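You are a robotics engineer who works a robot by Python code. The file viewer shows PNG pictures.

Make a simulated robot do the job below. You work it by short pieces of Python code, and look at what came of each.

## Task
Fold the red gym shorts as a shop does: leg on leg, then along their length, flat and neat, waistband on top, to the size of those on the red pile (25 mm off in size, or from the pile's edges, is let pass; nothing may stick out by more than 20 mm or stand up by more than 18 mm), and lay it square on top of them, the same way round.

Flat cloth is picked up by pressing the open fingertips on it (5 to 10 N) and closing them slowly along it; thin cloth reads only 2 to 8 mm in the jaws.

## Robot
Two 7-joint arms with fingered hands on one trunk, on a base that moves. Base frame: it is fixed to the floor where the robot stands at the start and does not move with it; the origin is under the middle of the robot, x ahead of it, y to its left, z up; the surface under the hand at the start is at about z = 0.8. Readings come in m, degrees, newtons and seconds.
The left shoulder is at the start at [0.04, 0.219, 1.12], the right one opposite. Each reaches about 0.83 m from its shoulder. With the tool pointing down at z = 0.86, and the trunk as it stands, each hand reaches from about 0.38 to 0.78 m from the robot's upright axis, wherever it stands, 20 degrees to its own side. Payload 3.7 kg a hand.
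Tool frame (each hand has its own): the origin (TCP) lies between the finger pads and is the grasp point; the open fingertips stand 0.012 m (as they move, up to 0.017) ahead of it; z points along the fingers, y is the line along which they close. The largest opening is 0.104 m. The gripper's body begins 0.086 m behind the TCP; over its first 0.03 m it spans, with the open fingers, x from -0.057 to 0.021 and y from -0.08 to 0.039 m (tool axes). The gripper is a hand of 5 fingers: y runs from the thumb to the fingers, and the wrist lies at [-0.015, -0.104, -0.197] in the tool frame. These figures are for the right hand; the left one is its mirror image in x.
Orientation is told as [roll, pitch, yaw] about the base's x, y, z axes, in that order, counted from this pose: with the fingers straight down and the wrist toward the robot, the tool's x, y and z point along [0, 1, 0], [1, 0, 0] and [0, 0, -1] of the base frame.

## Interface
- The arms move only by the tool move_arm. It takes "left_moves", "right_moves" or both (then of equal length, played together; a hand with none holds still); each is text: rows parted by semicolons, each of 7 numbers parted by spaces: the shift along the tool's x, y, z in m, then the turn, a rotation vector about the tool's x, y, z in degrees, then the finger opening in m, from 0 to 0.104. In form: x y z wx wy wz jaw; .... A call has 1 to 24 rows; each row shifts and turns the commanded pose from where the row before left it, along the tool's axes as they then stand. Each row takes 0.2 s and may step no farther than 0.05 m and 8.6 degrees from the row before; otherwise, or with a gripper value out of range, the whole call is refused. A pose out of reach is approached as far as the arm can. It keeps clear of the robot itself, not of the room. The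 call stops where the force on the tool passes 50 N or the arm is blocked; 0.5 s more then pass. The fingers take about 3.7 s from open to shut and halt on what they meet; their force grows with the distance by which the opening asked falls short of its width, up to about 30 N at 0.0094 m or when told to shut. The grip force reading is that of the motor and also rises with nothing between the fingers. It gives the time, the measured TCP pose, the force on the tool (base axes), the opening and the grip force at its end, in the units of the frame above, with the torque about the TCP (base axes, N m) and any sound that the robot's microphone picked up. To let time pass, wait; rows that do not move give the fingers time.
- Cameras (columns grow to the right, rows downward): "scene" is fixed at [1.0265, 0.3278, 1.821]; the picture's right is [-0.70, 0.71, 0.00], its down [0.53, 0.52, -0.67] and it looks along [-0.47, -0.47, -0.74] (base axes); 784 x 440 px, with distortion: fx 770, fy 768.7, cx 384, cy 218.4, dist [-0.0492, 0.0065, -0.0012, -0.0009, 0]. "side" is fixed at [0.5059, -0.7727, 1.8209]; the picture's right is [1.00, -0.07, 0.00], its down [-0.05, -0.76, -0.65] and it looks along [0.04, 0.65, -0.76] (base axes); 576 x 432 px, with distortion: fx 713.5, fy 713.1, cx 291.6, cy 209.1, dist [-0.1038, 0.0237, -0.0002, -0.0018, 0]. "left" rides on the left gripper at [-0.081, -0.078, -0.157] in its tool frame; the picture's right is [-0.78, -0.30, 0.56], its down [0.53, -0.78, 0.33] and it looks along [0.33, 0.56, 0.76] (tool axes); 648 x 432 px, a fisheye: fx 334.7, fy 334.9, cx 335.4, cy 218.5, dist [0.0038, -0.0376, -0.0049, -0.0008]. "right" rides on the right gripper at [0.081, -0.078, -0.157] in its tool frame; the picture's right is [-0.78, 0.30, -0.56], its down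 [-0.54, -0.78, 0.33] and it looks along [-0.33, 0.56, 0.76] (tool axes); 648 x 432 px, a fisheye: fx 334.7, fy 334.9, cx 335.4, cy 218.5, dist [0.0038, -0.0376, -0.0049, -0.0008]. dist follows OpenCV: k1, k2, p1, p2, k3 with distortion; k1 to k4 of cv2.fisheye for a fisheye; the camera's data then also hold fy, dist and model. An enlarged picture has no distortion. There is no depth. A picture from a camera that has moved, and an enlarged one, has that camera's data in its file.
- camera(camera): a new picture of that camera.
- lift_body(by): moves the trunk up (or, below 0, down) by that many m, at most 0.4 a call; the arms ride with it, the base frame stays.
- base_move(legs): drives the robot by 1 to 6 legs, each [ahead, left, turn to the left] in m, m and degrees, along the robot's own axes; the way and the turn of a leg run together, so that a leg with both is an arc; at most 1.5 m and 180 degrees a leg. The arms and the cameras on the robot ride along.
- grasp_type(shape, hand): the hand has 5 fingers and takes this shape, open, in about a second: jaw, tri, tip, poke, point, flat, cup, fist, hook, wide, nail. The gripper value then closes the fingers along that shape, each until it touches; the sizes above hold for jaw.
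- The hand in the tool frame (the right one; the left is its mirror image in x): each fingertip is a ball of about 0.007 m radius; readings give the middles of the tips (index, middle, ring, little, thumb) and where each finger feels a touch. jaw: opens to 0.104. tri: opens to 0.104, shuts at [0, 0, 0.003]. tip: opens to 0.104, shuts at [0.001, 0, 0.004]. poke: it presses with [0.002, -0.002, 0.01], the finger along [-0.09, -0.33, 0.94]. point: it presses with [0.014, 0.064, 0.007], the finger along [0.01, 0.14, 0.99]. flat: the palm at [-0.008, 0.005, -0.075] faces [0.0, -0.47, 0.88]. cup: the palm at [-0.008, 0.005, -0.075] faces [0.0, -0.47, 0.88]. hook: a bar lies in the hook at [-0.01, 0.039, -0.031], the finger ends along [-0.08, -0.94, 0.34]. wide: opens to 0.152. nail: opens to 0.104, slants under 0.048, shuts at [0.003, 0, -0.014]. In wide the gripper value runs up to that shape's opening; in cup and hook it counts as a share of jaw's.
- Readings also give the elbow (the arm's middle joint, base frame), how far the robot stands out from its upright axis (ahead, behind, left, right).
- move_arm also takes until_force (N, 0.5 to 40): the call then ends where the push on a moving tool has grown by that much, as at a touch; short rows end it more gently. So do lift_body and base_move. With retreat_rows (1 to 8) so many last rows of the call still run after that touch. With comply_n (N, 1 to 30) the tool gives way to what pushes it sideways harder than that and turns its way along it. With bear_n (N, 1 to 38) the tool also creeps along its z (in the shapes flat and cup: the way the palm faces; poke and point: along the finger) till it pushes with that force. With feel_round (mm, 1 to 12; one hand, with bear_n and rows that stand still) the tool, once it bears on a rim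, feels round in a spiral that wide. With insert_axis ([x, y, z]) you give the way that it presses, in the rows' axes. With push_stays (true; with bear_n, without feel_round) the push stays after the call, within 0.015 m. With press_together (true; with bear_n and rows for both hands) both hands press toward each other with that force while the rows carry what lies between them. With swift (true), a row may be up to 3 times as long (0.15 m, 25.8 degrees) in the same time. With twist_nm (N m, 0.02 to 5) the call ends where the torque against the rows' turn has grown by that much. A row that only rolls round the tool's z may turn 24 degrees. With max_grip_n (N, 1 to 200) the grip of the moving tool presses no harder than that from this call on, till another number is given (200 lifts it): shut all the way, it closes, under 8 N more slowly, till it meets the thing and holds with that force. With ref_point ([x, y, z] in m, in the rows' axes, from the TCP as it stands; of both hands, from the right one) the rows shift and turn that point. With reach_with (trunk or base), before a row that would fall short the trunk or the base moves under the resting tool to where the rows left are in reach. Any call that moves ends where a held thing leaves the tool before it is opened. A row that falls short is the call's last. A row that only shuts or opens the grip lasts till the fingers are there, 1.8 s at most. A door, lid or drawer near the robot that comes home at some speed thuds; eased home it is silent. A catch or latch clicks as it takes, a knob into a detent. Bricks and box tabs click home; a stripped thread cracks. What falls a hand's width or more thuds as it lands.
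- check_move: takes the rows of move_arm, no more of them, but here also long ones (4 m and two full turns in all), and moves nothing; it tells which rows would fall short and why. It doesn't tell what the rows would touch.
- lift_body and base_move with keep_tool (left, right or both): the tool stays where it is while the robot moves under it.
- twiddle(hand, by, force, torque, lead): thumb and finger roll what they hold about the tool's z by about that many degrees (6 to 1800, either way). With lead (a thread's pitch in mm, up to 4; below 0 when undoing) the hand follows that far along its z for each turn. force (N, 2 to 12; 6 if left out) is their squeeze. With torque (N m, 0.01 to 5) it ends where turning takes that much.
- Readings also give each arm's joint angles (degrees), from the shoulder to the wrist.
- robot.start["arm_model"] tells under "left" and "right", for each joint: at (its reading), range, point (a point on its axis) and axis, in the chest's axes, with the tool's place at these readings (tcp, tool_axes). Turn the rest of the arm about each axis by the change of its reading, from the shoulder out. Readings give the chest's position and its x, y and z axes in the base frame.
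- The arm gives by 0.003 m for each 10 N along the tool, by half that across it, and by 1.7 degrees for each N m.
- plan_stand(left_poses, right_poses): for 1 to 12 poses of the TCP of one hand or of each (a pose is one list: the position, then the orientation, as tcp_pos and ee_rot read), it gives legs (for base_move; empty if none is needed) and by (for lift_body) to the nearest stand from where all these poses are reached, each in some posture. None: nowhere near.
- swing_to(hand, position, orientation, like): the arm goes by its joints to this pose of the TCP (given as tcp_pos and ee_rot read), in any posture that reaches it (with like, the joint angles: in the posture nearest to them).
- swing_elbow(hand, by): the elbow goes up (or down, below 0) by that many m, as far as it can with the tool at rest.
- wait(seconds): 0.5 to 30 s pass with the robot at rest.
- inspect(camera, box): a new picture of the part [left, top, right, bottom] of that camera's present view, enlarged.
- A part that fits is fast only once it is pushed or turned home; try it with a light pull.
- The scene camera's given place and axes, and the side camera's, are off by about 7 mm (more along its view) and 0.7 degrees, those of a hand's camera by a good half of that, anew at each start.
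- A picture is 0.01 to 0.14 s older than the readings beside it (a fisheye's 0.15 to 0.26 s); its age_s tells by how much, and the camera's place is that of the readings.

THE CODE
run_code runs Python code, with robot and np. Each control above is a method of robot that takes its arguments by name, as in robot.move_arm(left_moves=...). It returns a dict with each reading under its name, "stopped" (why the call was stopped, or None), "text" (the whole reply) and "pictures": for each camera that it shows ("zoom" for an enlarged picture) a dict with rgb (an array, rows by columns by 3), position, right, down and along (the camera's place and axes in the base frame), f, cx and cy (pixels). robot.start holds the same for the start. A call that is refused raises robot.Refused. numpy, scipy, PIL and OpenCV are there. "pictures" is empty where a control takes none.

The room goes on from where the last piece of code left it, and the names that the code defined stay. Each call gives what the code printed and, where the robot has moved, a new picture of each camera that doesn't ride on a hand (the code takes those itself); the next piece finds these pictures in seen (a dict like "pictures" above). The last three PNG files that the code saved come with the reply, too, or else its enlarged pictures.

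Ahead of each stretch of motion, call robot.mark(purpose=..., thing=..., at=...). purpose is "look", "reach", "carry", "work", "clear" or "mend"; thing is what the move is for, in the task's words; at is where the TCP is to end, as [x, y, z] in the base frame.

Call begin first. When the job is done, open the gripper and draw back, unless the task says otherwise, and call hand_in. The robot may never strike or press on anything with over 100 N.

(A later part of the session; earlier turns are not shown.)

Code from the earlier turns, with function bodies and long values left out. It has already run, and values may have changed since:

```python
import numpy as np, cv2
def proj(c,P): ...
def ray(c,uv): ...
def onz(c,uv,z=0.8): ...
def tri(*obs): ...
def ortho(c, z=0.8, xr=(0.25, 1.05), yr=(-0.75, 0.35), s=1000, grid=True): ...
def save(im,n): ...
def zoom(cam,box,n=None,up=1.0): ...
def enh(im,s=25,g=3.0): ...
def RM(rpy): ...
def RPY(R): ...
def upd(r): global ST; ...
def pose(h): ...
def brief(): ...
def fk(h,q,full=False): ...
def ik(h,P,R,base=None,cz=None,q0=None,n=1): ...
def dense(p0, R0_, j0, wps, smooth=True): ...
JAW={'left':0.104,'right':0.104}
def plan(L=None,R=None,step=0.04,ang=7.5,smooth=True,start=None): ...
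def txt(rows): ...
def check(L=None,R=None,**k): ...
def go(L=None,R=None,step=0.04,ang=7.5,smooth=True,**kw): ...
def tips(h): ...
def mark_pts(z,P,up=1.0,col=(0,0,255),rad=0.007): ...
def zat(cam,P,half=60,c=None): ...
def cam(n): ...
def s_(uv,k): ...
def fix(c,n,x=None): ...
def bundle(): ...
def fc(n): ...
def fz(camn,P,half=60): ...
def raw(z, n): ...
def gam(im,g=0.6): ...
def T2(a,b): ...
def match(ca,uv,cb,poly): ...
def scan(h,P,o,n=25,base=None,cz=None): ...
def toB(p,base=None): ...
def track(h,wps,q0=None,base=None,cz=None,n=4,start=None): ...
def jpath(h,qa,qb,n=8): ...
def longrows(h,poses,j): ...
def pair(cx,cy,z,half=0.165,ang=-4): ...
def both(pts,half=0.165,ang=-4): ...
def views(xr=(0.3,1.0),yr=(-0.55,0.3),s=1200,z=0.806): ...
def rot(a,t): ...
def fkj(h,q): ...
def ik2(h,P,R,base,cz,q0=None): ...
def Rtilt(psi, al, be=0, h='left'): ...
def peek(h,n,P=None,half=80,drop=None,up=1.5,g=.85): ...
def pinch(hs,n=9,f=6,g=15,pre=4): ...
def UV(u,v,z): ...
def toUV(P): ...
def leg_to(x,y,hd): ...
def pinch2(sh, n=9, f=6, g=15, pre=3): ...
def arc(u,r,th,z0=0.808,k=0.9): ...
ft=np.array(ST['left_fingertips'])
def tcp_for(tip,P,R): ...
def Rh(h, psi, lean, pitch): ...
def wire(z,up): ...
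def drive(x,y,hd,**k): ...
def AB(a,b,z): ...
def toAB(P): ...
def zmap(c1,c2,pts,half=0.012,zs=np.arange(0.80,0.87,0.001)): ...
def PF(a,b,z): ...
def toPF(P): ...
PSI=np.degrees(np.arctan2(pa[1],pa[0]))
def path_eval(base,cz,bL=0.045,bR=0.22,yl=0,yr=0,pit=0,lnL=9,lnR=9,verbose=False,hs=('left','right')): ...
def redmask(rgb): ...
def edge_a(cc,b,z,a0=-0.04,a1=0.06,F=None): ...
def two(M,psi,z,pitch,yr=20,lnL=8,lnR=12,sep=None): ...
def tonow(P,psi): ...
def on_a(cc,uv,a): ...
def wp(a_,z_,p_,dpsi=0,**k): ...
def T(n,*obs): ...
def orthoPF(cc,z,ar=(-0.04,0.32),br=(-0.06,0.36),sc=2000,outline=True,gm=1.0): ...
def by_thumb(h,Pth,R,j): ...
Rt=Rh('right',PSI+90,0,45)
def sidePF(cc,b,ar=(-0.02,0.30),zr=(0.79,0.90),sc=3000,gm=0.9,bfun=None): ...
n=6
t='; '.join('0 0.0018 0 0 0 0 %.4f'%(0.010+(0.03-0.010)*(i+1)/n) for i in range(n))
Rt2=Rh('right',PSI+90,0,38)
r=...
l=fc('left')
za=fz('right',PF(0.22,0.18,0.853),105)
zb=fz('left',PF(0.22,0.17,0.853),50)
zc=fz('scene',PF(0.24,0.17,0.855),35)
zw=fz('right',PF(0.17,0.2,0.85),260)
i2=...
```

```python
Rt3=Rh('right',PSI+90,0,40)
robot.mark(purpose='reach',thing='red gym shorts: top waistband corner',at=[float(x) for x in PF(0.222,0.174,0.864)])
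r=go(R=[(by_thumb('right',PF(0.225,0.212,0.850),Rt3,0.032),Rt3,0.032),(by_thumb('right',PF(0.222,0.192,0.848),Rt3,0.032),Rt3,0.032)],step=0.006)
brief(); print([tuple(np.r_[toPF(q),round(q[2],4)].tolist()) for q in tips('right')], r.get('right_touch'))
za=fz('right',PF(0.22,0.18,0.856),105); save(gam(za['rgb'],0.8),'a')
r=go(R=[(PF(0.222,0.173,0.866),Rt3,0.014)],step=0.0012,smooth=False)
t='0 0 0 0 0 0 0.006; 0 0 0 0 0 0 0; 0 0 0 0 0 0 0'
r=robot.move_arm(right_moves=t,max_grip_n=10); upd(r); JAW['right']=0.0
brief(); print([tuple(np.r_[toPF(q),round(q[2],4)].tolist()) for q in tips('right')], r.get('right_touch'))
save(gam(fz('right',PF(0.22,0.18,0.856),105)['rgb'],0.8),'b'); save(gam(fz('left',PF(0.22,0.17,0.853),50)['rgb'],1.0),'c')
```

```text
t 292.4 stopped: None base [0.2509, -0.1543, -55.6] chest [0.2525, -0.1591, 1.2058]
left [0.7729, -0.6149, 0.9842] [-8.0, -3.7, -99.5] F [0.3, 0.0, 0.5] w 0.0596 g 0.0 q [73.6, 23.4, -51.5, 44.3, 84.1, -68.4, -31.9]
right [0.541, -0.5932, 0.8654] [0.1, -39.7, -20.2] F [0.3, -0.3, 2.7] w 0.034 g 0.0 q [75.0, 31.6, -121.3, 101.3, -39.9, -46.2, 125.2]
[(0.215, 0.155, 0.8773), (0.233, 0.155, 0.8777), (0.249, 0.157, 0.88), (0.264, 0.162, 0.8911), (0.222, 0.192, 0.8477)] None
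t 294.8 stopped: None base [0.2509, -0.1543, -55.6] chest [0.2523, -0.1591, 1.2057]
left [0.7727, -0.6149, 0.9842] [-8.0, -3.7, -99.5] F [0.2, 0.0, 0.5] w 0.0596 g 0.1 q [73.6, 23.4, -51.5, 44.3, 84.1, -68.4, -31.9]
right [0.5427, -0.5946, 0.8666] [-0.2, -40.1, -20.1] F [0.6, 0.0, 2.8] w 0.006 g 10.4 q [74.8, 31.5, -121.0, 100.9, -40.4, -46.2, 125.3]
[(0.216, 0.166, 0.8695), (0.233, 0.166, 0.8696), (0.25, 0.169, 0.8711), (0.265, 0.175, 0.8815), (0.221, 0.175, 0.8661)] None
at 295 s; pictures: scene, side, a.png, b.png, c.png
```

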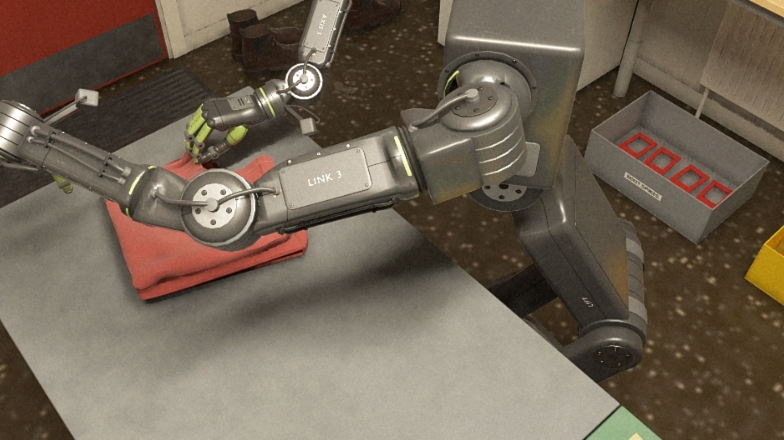

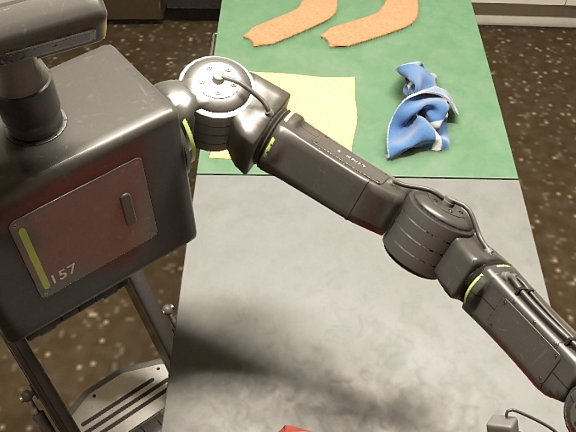

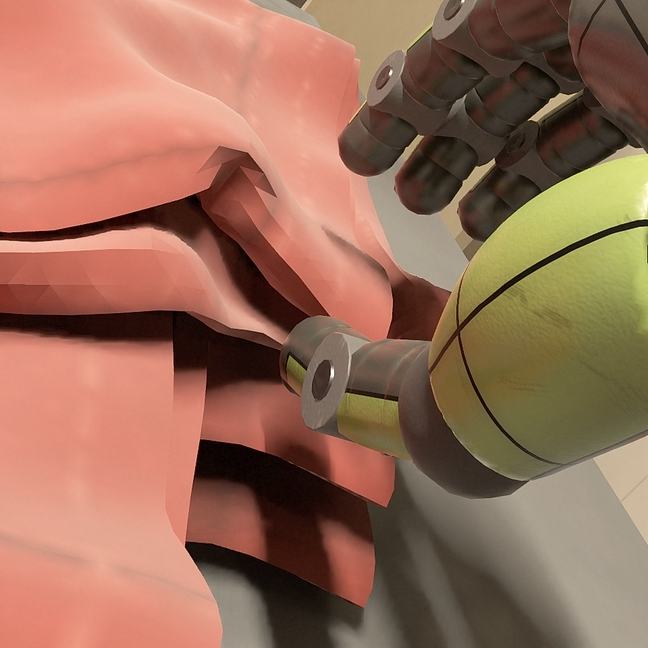

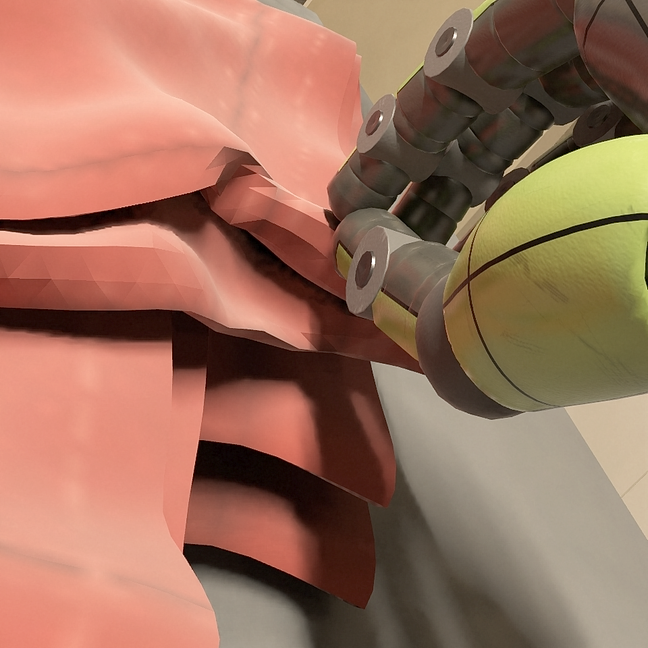

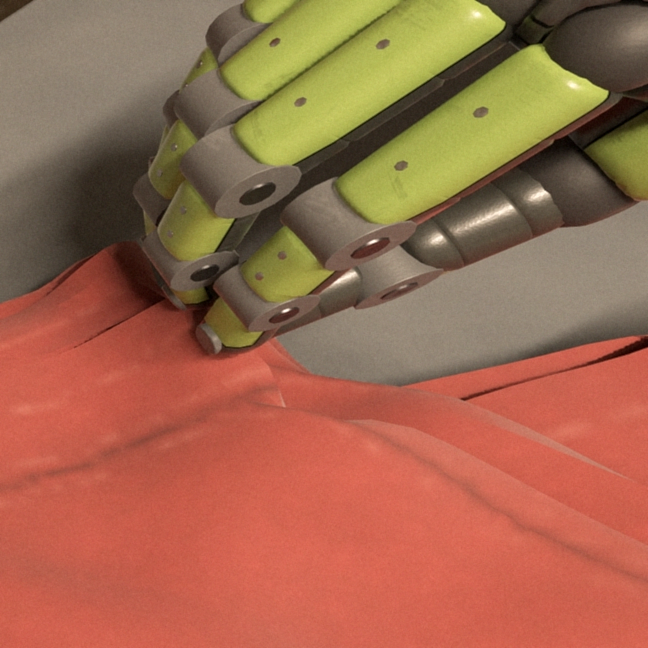

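```python
def by_index(h,Pi,R,j):
    return np.array(Pi)-R@np.array([0.006 if h=='right' else -0.006,(j/2+0.007),0.004])
robot.mark(purpose='mend',thing='red gym shorts: top waistband corner',at=[float(x) for x in PF(0.22,0.162,0.859)])
Rt4=Rh('right',PSI+90,0,24)
A=by_index('right',PF(0.214,0.152,0.876),Rh('right',PSI+90,0,32),0.03)
B=by_index('right',PF(0.213,0.152,0.8635),Rt4,0.03)
r=go(R=[(A,Rh('right',PSI+90,0,32),0.03)],step=0.0016,smooth=False)
r=go(R=[(B,Rt4,0.03)],step=0.003,smooth=False)
brief(); print([tuple(np.r_[toPF(q),round(q[2],4)].tolist()) for q in tips('right')], r.get('right_touch'))
save(gam(fz('right',PF(0.22,0.17,0.856),95)['rgb'],0.8),'a'); save(gam(fz('left',PF(0.22,0.17,0.853),50)['rgb'],1.0),'b')
```

```text
t 297.1 stopped: None base [0.2509, -0.1543, -55.6] chest [0.2527, -0.1592, 1.2057]
left [0.7729, -0.6149, 0.9841] [-8.0, -3.7, -99.5] F [0.1, 0.0, 0.5] w 0.0596 g 0.1 q [73.6, 23.4, -51.5, 44.3, 84.1, -68.4, -31.8]
right [0.5431, -0.5925, 0.858] [-0.1, -24.1, -19.9] F [0.5, 0.0, 1.5] w 0.0288 g 0.0 q [86.6, 26.2, -127.1, 101.4, -11.7, -38.3, 114.1]
[(0.214, 0.153, 0.8634), (0.231, 0.152, 0.8634), (0.248, 0.152, 0.8682), (0.262, 0.155, 0.8793), (0.22, 0.194, 0.8462)] None
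at 297 s; pictures: scene, side, a.png, b.png
```

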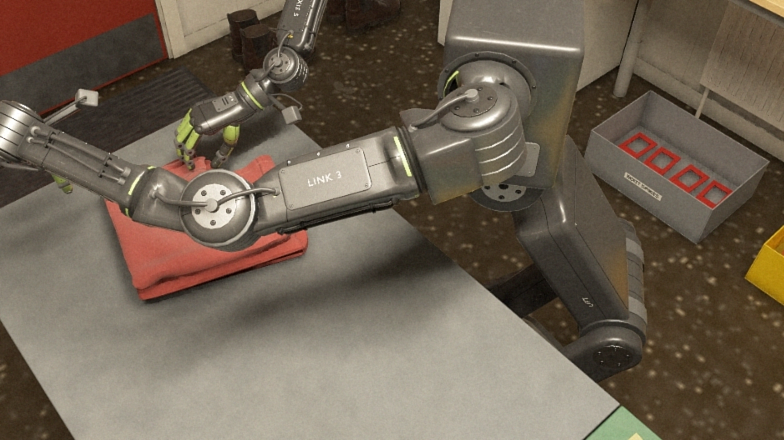

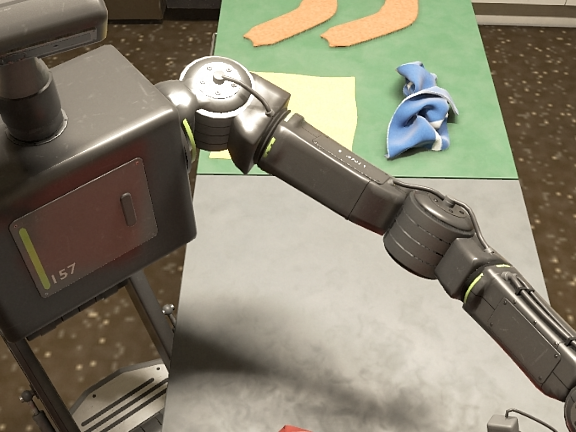

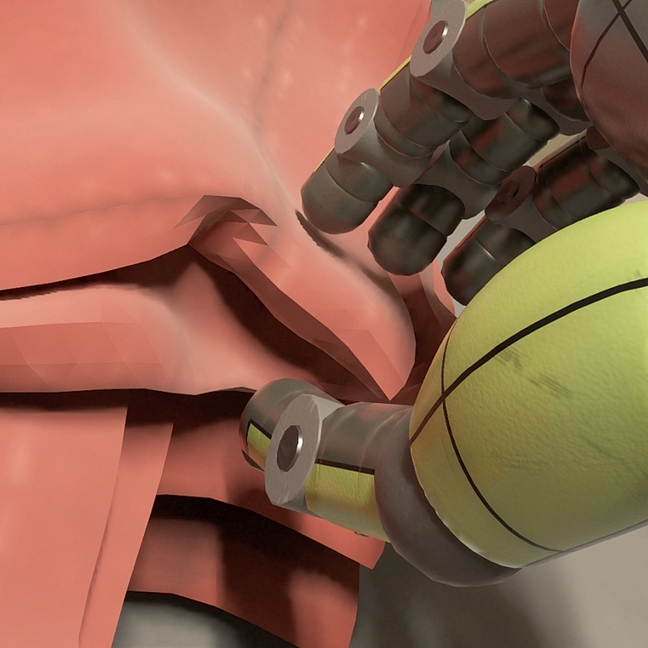

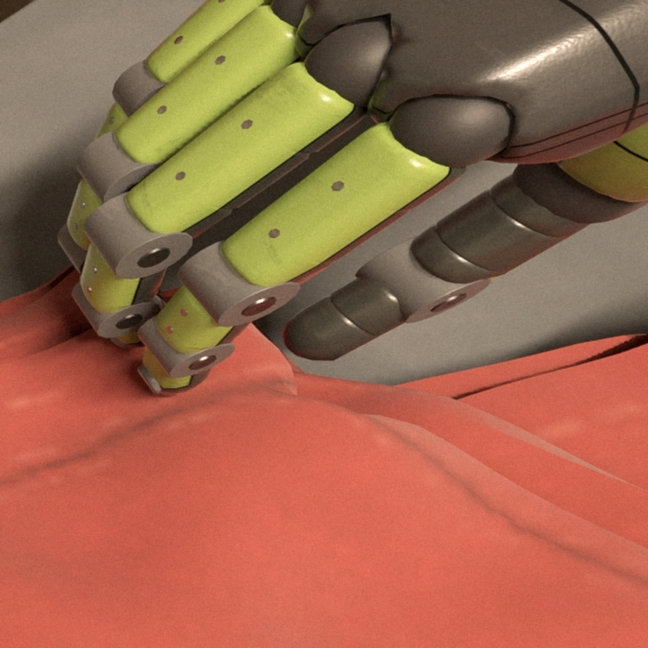

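```python
r=go(R=[(by_index('right',PF(0.213,0.154,0.862),Rt4,0.02),Rt4,0.02),(by_index('right',PF(0.213,0.155,0.859),Rt4,0.008),Rt4,0.008)],step=0.002,smooth=False)
t='0 0.001 0 0 0 0 0; 0 0 0 0 0 0 0; 0 0 0 0 0 0 0'
r=robot.move_arm(right_moves=t,max_grip_n=10); upd(r); JAW['right']=0.0
brief(); print([tuple(np.r_[toPF(q),round(q[2],4)].tolist()) for q in tips('right')], r.get('right_touch'))
save(gam(fz('right',PF(0.22,0.17,0.856),95)['rgb'],0.8),'a'); save(gam(fz('left',PF(0.22,0.17,0.853),50)['rgb'],1.0),'b')
```

```text
t 300.0 stopped: None base [0.2509, -0.1543, -55.6] chest [0.2526, -0.1591, 1.2057]
left [0.7729, -0.6148, 0.9841] [-8.0, -3.7, -99.5] F [0.1, 0.1, 0.5] w 0.0596 g 0.1 q [73.6, 23.4, -51.5, 44.3, 84.1, -68.4, -31.8]
right [0.5498, -0.5937, 0.858] [0.1, -23.8, -20.5] F [0.5, -0.1, 1.4] w 0.0044 g 10.3 q [86.6, 25.0, -126.9, 100.1, -10.1, -38.1, 113.9]
[(0.213, 0.158, 0.8577), (0.229, 0.156, 0.8581), (0.247, 0.163, 0.8587), (0.261, 0.167, 0.8709), (0.218, 0.173, 0.8533)] None
at 300 s; pictures: scene, side, a.png, b.png
```

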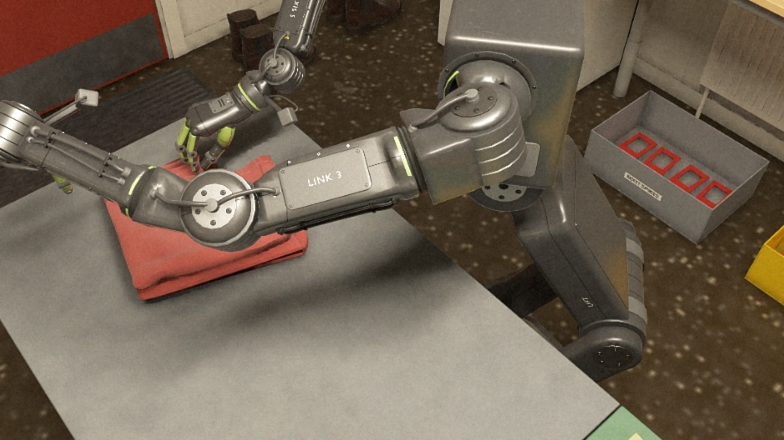

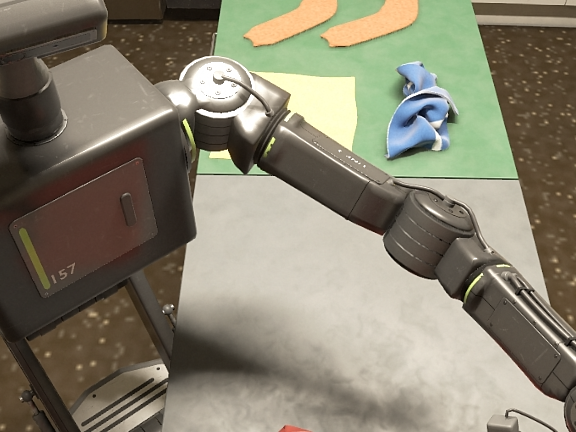

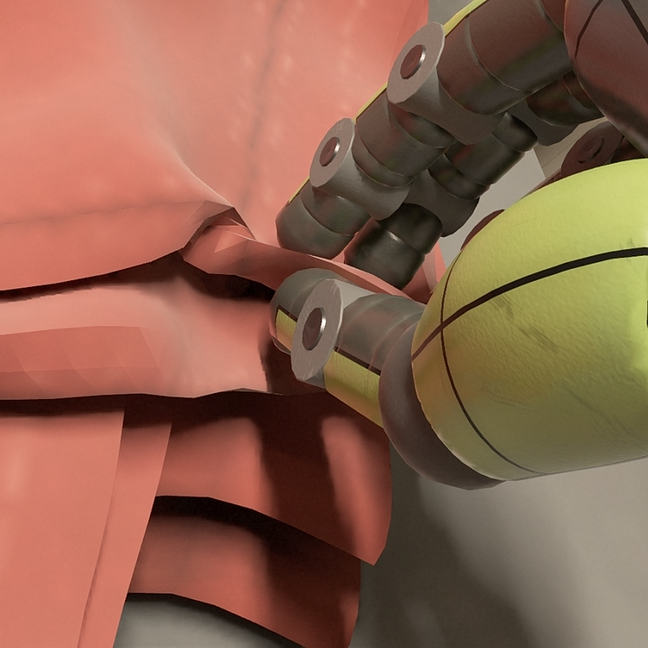

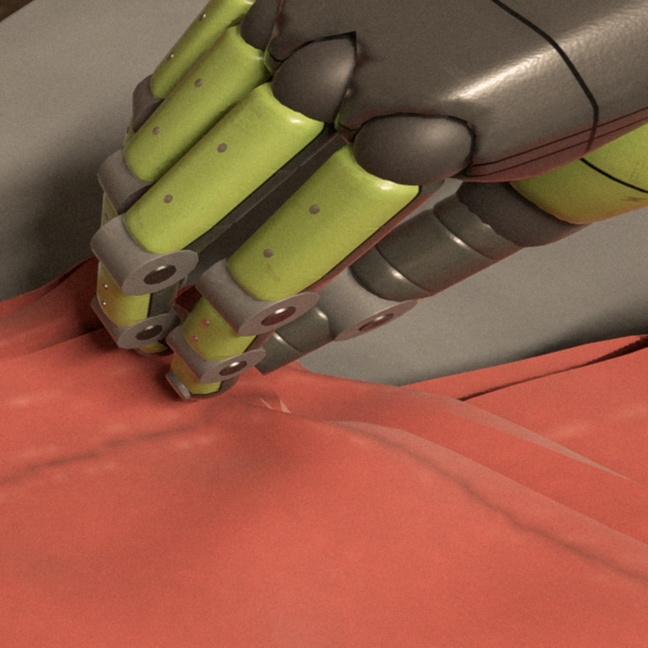

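```python
robot.mark(purpose='work',thing='red gym shorts: line up the waistband corners',at=[float(x) for x in PF(0.244,0.171,0.868)])
r=go(R=[(PF(0.223,0.167,0.872),Rt4,None),(PF(0.244,0.171,0.872),Rt4,None)],step=0.004,smooth=False)
brief(); print([tuple(np.r_[toPF(q),round(q[2],4)].tolist()) for q in tips('right')], r.get('right_touch'))
l=fc('left')
save(gam(fz('right',PF(0.21,0.18,0.856),130)['rgb'],0.8),'a'); save(orthoPF(l,0.855,gm=1.3),'b')
save(fz('scene',PF(0.135,0.15,0.84),110)['rgb'],'c')
```

```text
t 302.4 stopped: None base [0.2509, -0.1543, -55.6] chest [0.2526, -0.1592, 1.2057]
left [0.7729, -0.6148, 0.9841] [-8.0, -3.7, -99.5] F [0.0, 0.1, 0.4] w 0.0596 g 0.0 q [73.6, 23.4, -51.5, 44.3, 84.1, -68.4, -31.8]
right [0.5383, -0.6153, 0.872] [0.2, -23.7, -19.9] F [0.7, 0.5, 1.4] w 0.0046 g 10.1 q [88.7, 28.9, -126.5, 100.4, -9.8, -33.6, 112.5]
[(0.237, 0.162, 0.8717), (0.253, 0.159, 0.872), (0.271, 0.167, 0.8736), (0.285, 0.169, 0.8848), (0.242, 0.176, 0.8673)] None
at 302 s; pictures: scene, side, a.png, b.png, c.png
```

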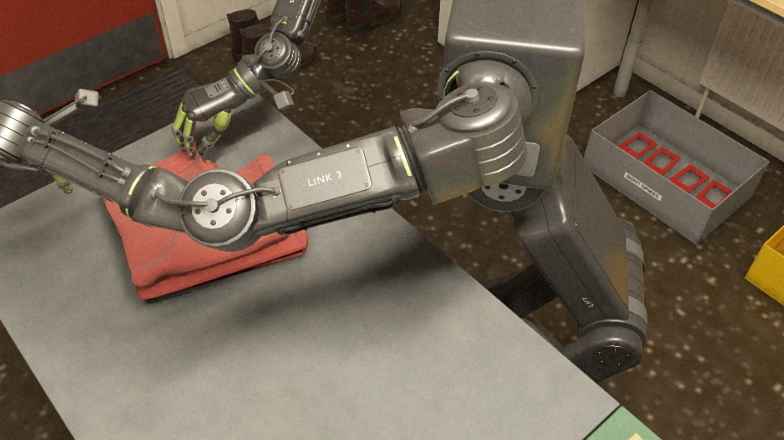

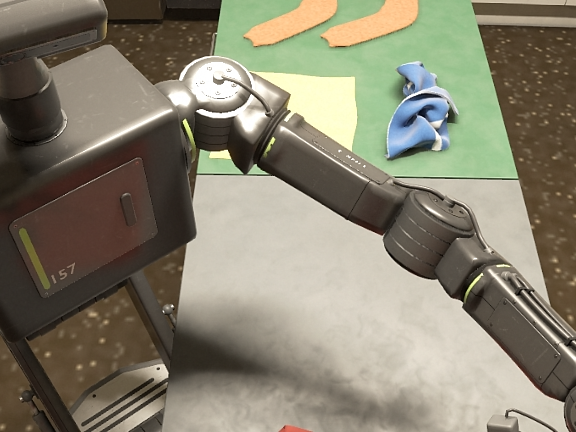

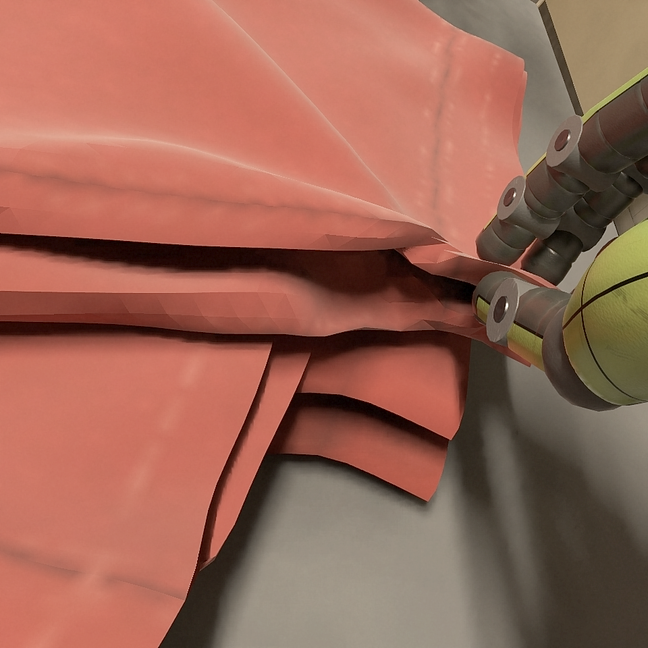

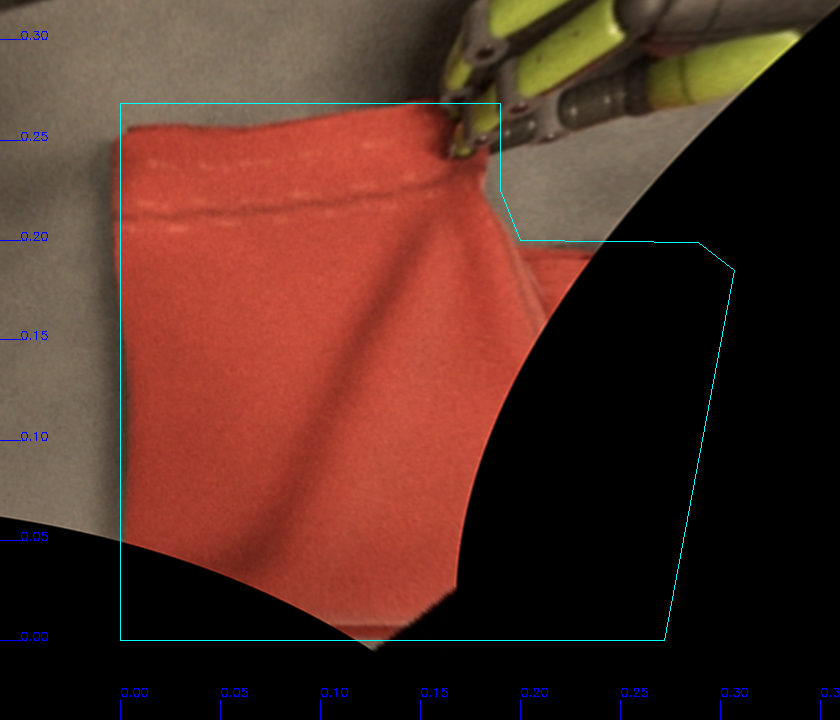

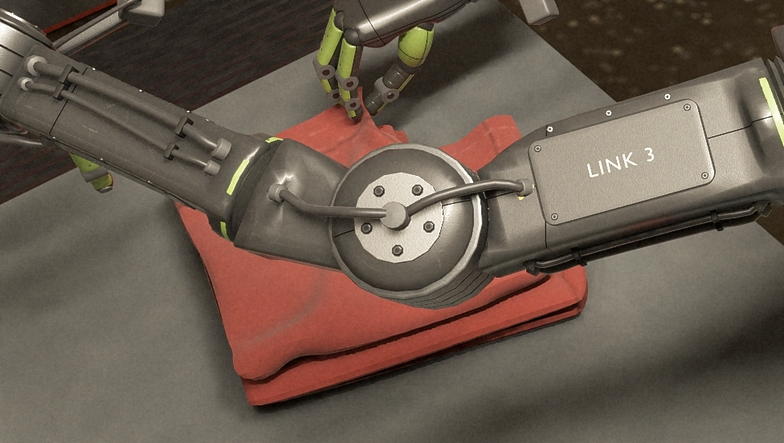

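```python
r=go(R=[(PF(0.243,0.172,0.867),Rt4,None)],step=0.004)
robot.mark(purpose='clear',thing='red gym shorts: waistband corner',at=[float(x) for x in PF(0.21,0.25,0.93)])
r=go(R=[(PF(0.243,0.178,0.868),Rt4,0.03)],step=0.001,smooth=False)
Rf_R=Rh('right',-35,-6,26)
r=go(R=[(PF(0.243,0.195,0.885),Rt4,0.034),(PF(0.21,0.27,0.925),Rf_R,0.05)],step=0.015)
brief()
l=fc('left'); r_=fc('right')
za=fz('right',PF(0.23,0.17,0.853),75); zb=fz('left',PF(0.23,0.17,0.853),50); zc=fz('scene',PF(0.24,0.17,0.855),35)
save(gam(r_['rgb'],0.9),'a'); save(orthoPF(l,0.855,gm=1.3),'b'); save(gam(za['rgb'],0.9),'c')
```

```text
t 306.8 stopped: None base [0.2509, -0.1543, -55.6] chest [0.2521, -0.1588, 1.2048]
left [0.7727, -0.6149, 0.9842] [-8.0, -3.7, -99.5] F [0.0, 0.1, 0.6] w 0.0596 g 0.1 q [73.7, 23.3, -51.5, 44.1, 84.1, -68.5, -31.9]
right [0.4561, -0.5506, 0.9256] [-6.8, -26.0, -31.8] F [0.6, 0.0, 1.6] w 0.0496 g 0.2 q [90.4, 32.0, -125.6, 130.9, -1.7, -76.1, 105.8]
at 307 s; pictures: scene, side, a.png, b.png, c.png
```

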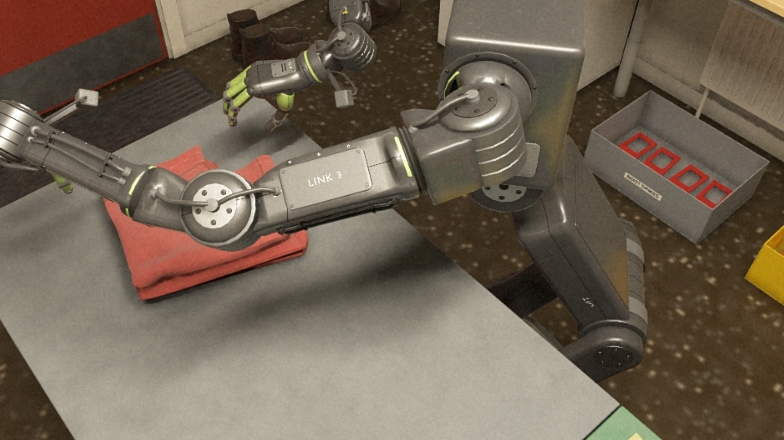

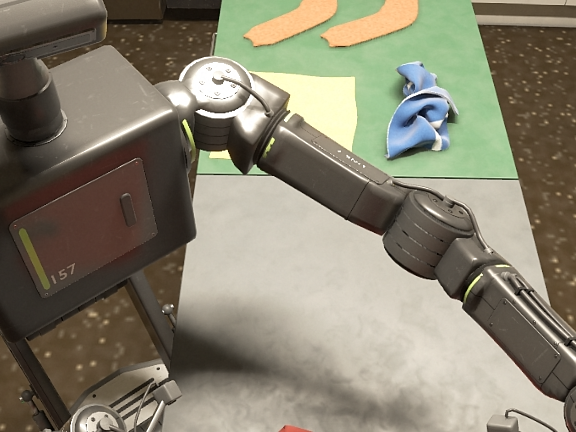

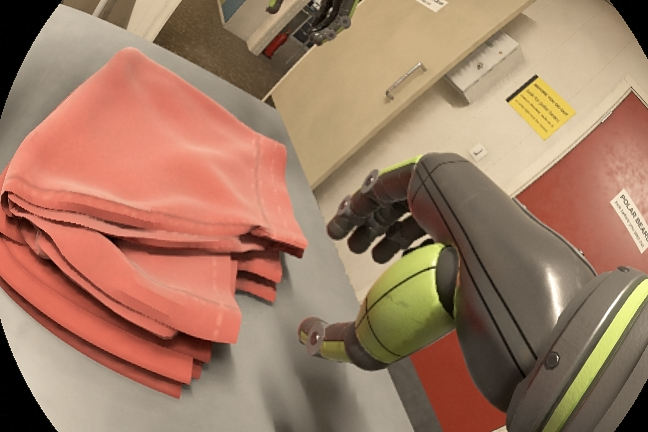

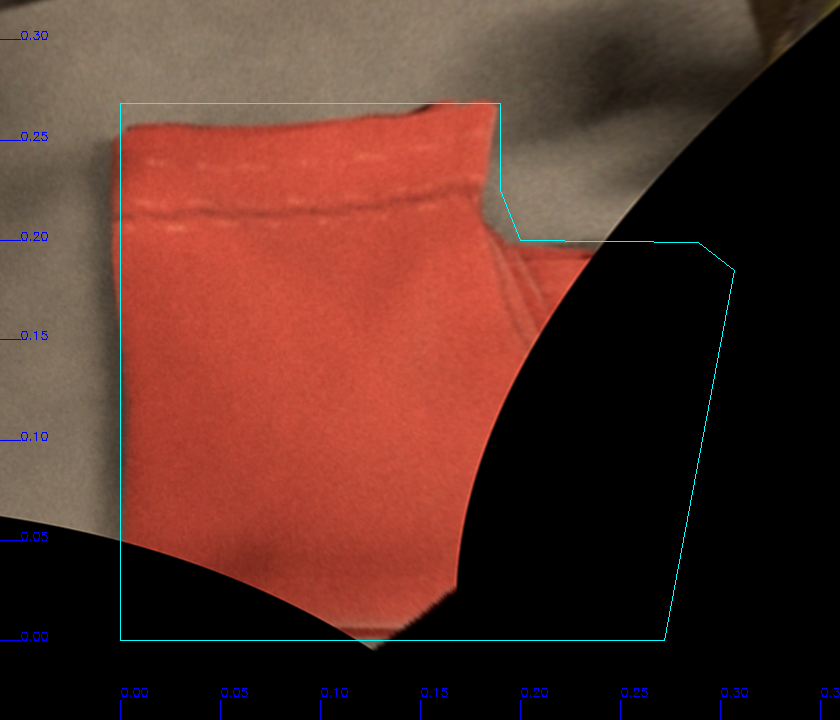

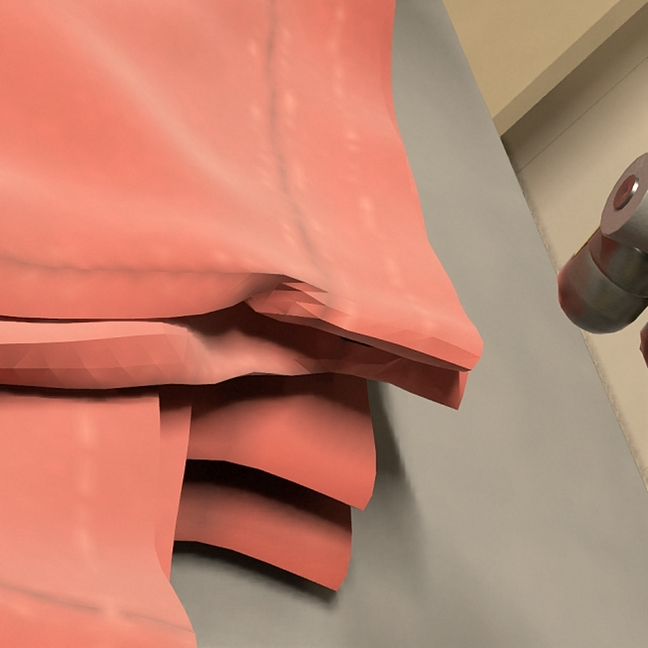

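```python
T('L1 tip',(za,(478,369)),(zb,tuple(np.ravel(proj(zb,PF(0.268,0.188,0.855))))))
T('L34 tip',(za,(459,408)),(zb,tuple(np.ravel(proj(zb,PF(0.268,0.175,0.855))))))
zw=fz('right',PF(0.13,0.1,0.85),170)
i1=sidePF(zw,0.008,zr=(0.82,0.90))
i2=sidePF(r_,0,zr=(0.80,0.90),bfun=lambda a:np.interp(a,[0,0.012,0.12,0.2,0.22,0.27],[0.265,0.262,0.222,0.187,0.181,0.188]))
i3=sidePF(r_,0,zr=(0.80,0.90),bfun=lambda a:np.interp(a,[0,0.05,0.1,0.2],[0.265,0.274,0.284,0.288]))
save(np.vstack([i1,i2,i3]),'a')
save(gam(zb['rgb'],1.1),'b')
save(gam(fz('scene',PF(0.02,0.06,0.85),45)['rgb'],0.9),'c')
print(toPF(r_['position']),r_['position'][2],toPF(l['position']),l['position'][2])
```

```text
L1 tip [0.259 0.181] 0.8667 [0.0014 0.0014]
L34 tip [0.269 0.176] 0.8504 [0.0019 0.0019]
[0.087 0.382] 1.0228485701506491 [0.084 0.029] 1.1433926839801274
at 307 s; pictures: a.png, b.png, c.png
```

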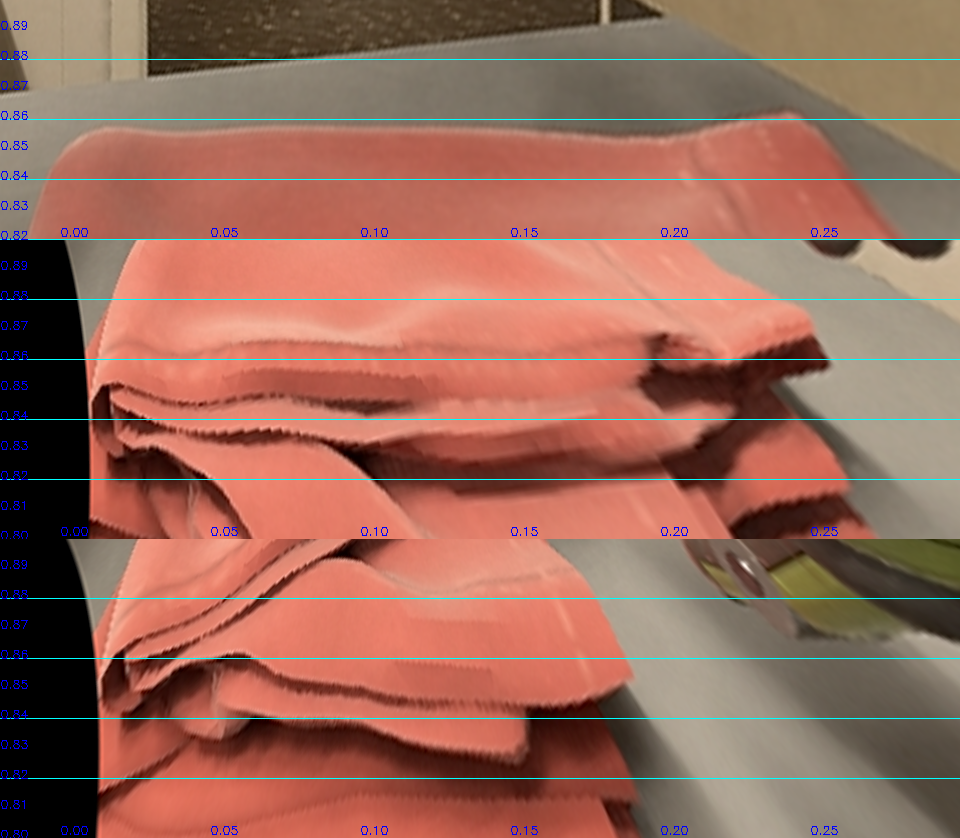

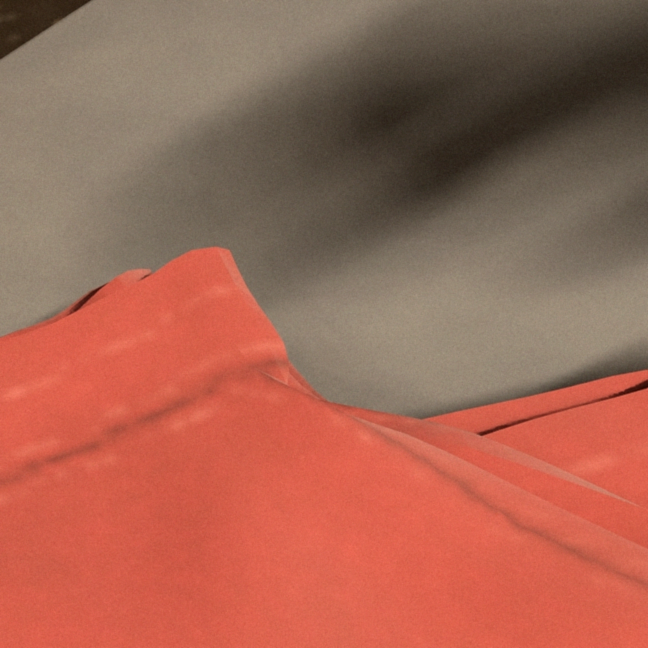

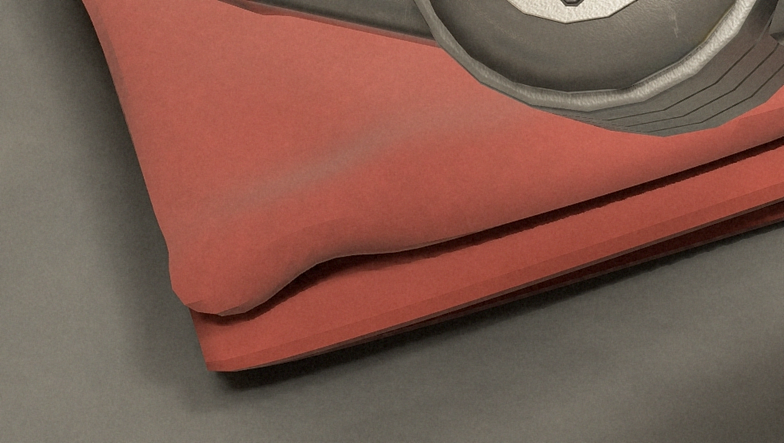

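```python
def flat_tcp(h,P,R):
    t=ft[1].copy()
    if h=='right': t[0]*=-1
    return np.array(P)-R@t
def show(h,P,R):
    for t_ in list(ft)+[np.array([0.008,0.005,-0.075]),np.array([-0.081,-0.078,-0.157]),np.array([0.015,-0.104,-0.197])]:
        t_=t_.copy()
        if h=='right': t_[0]*=-1
        q=P+R@t_; print(tuple(np.r_[toPF(q),round(q[2],3)].tolist()),end=' ')
    print()
RA=Rh('right',-28,-4,30); RB=Rh('right',-22,-4,30)
RE=Rh('left',-100,-4,30); RC=Rh('left',-85,-4,30); RD=Rh('left',-95,-4,30)
PA=flat_tcp('right',PF(0.15,0.205,0.868),RA); PB=flat_tcp('right',PF(0.232,0.125,0.868),RB)
PE=flat_tcp('left',PF(0.262,0.022,0.868),RE); PC=flat_tcp('left',PF(0.055,0.035,0.868),RC); PD=flat_tcp('left',PF(0.06,0.185,0.868),RD)
for h,P,R in (('right',PA,RA),('right',PB,RB),('left',PE,RE),('left',PC,RC),('left',PD,RD)): show(h,P,R)
up=np.array([0,0,0.035]); dn=np.array([0,0,-0.015])
o=check(L=[(PE+up,RE,None),(PE+dn,RE,None),(PC+up,RC,None),(PC+dn,RC,None)],R=[(PA+up,RA,None),(PA+dn,RA,None),(PB+up,RB,None),(PB+dn,RB,None)])
o=check(L=[(PC+up,RC,None),(PD+up,RD,None),(PD+dn,RD,None)])
```

```text
(0.126, 0.213, 0.868) (0.15, 0.205, 0.868) (0.169, 0.219, 0.865) (0.187, 0.246, 0.868) (0.086, 0.254, 0.866) (0.131, 0.318, 0.871) (0.026, 0.417, 0.895) (0.114, 0.472, 0.923) 
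(0.209, 0.135, 0.868) (0.232, 0.125, 0.868) (0.253, 0.137, 0.865) (0.273, 0.162, 0.868) (0.173, 0.181, 0.866) (0.225, 0.239, 0.871) (0.131, 0.349, 0.895) (0.224, 0.394, 0.923) 
(0.255, 0.046, 0.868) (0.262, 0.022, 0.868) (0.248, 0.003, 0.865) (0.22, -0.013, 0.868) (0.215, 0.088, 0.866) (0.15, 0.045, 0.871) (0.055, 0.155, 0.895) (-0.003, 0.07, 0.923) 
(0.055, 0.06, 0.868) (0.055, 0.035, 0.868) (0.036, 0.021, 0.865) (0.005, 0.012, 0.868) (0.027, 0.111, 0.866) (-0.047, 0.086, 0.871) (-0.11, 0.217, 0.895) (-0.189, 0.15, 0.923) 
(0.055, 0.21, 0.868) (0.06, 0.185, 0.868) (0.044, 0.168, 0.865) (0.015, 0.153, 0.868) (0.019, 0.255, 0.866) (-0.049, 0.218, 0.871) (-0.134, 0.335, 0.895) (-0.2, 0.255, 0.923) 
15 rows: every row is in reach
left fingertips at the last pose, as now bent (base frame): [[0.713, -0.439, 0.803], [0.73, -0.438, 0.805], [0.746, -0.434, 0.809], [0.76, -0.429, 0.822], [0.716, -0.373, 0.767]]
right fingertips at the last pose, as now bent (base frame): [[0.542, -0.589, 0.8], [0.536, -0.605, 0.801], [0.529, -0.62, 0.807], [0.519, -0.631, 0.819], [0.487, -0.575, 0.769]]
13 rows: every row is in reach
left fingertips at the last pose, as now bent (base frame): [[0.579, -0.39, 0.803], [0.596, -0.392, 0.805], [0.612, -0.391, 0.809], [0.627, -0.388, 0.822], [0.593, -0.326, 0.767]]
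at 307 s; pictures: scene, side
```

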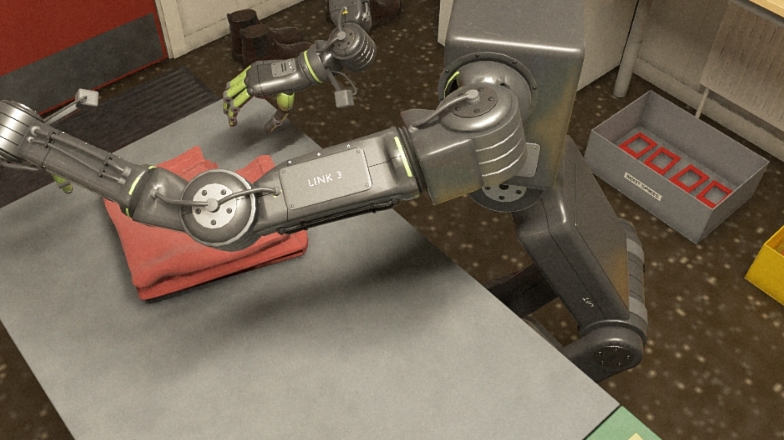

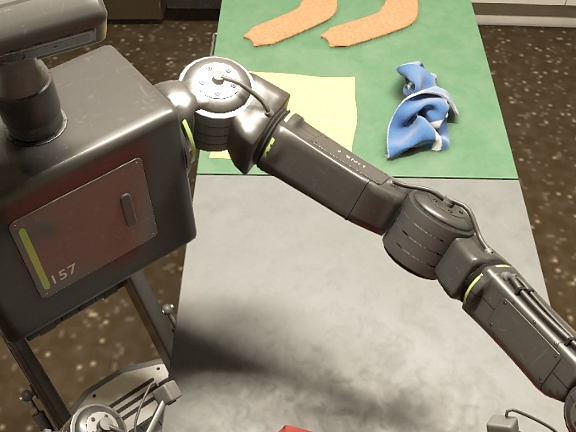

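```python
PA=flat_tcp('right',PF(0.15,0.215,0.870),RA); PE=flat_tcp('left',PF(0.258,0.022,0.870),RE)
robot.mark(purpose='work',thing='red gym shorts: press flat',at=[float(x) for x in PA+[0,0,-0.018]])
r=robot.grasp_type(shape='flat',hand='right'); upd(r)
r=robot.grasp_type(shape='flat',hand='left'); upd(r)
JAW['left']=JAW['right']=0.096
r=go(L=[(PE+[0,0,0.045],RE,0.096),(PE,RE,0.096)],R=[(PA+[0,0,0.04],RA,0.096),(PA,RA,0.096)],step=0.025)
brief()
def press(hs,n=10,f=12):
    t='; '.join(['0 0 0 0 0 0 0.096']*n)
    r=robot.move_arm(bear_n=f,**{h+'_moves':t for h in hs}); upd(r); brief()
    for h in hs: print(h,[tuple(np.r_[toPF(q),round(q[2],4)].tolist()) for q in tips(h)])
    return r
r=press(('left','right'))
save(gam(fc('right')['rgb'],0.9),'a'); save(gam(fc('left')['rgb'],0.9),'b')
```

```text
t 311.6 stopped: None base [0.2509, -0.1543, -55.6] chest [0.2517, -0.1581, 1.2054]
left [0.6803, -0.5996, 0.8058] [4.5, -29.9, -102.1] F [-0.4, 0.1, 0.4] w 0.0 g 0.0 q [36.5, 30.1, -50.4, 71.4, 89.3, -19.4, -51.2]
right [0.46, -0.4682, 0.8059] [-4.5, -29.9, -26.0] F [0.7, 0.0, 1.9] w 0.0 g 0.1 q [61.9, 26.3, -125.4, 117.9, -29.6, -77.1, 106.4]
t 314.2 stopped: None base [0.2509, -0.1543, -55.6] chest [0.25, -0.1564, 1.2056]
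left [0.6824, -0.6009, 0.782] [4.5, -29.6, -102.1] F [-2.3, 3.6, 11.6] w 0.0 g 0.0 q [34.7, 26.3, -46.6, 65.1, 95.6, -21.1, -62.8]
right [0.4594, -0.4699, 0.7815] [-4.5, -30.0, -26.0] F [0.3, -0.2, 2.9] w 0.0 g 0.0 q [59.0, 25.8, -125.6, 113.0, -32.4, -74.8, 108.5]
left [(0.253, 0.042, 0.8491), (0.26, 0.019, 0.8515), (0.247, -0.001, 0.8531), (0.218, -0.018, 0.854), (0.213, 0.08, 0.8475)]
right [(0.127, 0.221, 0.8505), (0.152, 0.215, 0.8525), (0.172, 0.227, 0.8518), (0.189, 0.256, 0.8544), (0.092, 0.263, 0.8474)]
at 314 s; pictures: scene, side, a.png, b.png
```

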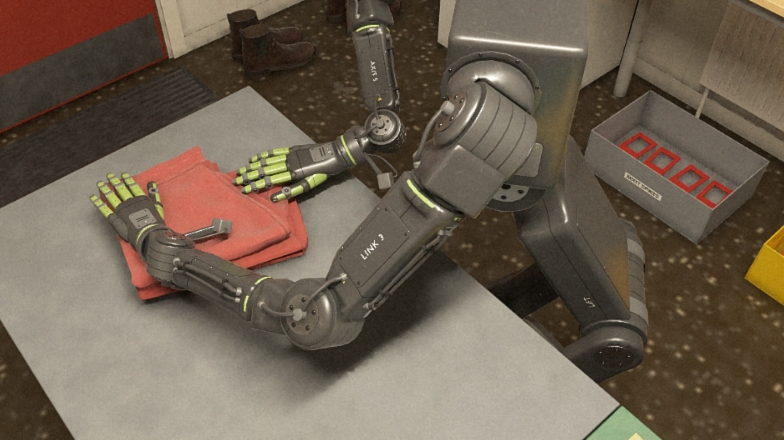

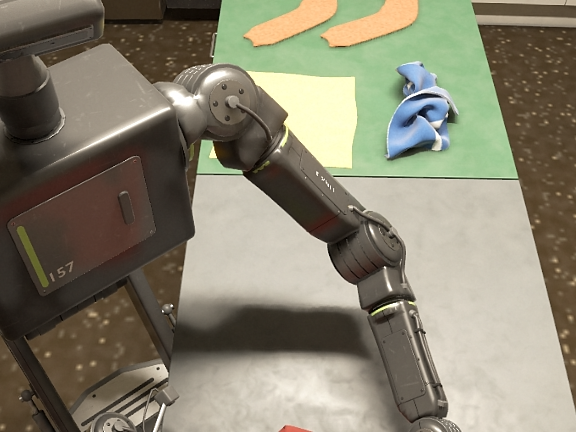

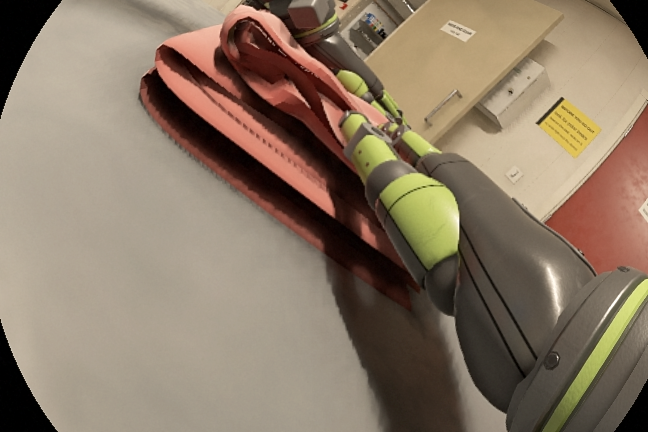

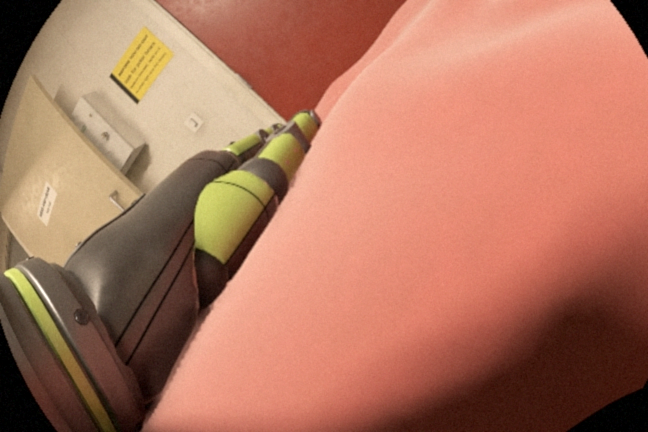

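```python
r=press(('right',),n=6,f=12)
save(gam(fc('right')['rgb'],0.9),'a')
PL_=pose('left')[0].copy(); PR_=pose('right')[0].copy()
PB=flat_tcp('right',PF(0.234,0.125,0.868),RB); PC=flat_tcp('left',PF(0.052,0.037,0.868),RC)
robot.mark(purpose='work',thing='red gym shorts: press flat',at=[float(x) for x in PB+[0,0,-0.022]])
r=go(L=[(PL_+[0,0,0.045],RE,0.096),(PC+[0,0,0.028],RC,0.096),(PC,RC,0.096)],R=[(PR_+[0,0,0.045],RA,0.096),(PB+[0,0,0.028],RB,0.096),(PB,RB,0.096)],step=0.025)
brief()
save(gam(fc('right')['rgb'],0.9),'b'); save(gam(fc('left')['rgb'],0.9),'c')
```

```text
t 315.9 stopped: None base [0.2509, -0.1543, -55.6] chest [0.2499, -0.1562, 1.2056]
left [0.6832, -0.6014, 0.7819] [4.5, -29.5, -101.9] F [-0.6, 0.1, 10.6] w 0.0 g 0.1 q [34.8, 26.2, -46.7, 64.9, 95.5, -21.1, -62.6]
right [0.4604, -0.4704, 0.7743] [-4.0, -30.8, -26.2] F [-0.2, 0.9, 9.8] w 0.0 g 0.1 q [57.8, 25.7, -125.5, 111.1, -34.4, -73.9, 110.0]
right [(0.129, 0.221, 0.8443), (0.152, 0.214, 0.8452), (0.172, 0.228, 0.8458), (0.19, 0.256, 0.8475), (0.093, 0.264, 0.8417)]
t 318.9 stopped: None base [0.2509, -0.1543, -55.6] chest [0.2521, -0.1575, 1.2057]
left [0.7167, -0.4012, 0.7971] [4.3, -30.4, -87.5] F [-0.3, 0.6, 0.6] w 0.0 g 0.0 q [-2.9, 51.7, -26.4, 102.9, 50.5, -8.3, -10.5]
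right [0.512, -0.5871, 0.7987] [-5.3, -28.8, -19.5] F [0.7, -0.5, 2.0] w 0.096 g 0.0 q [69.8, 30.6, -120.7, 98.9, -28.6, -45.3, 111.6]
at 319 s; pictures: scene, side, a.png, b.png, c.png
```

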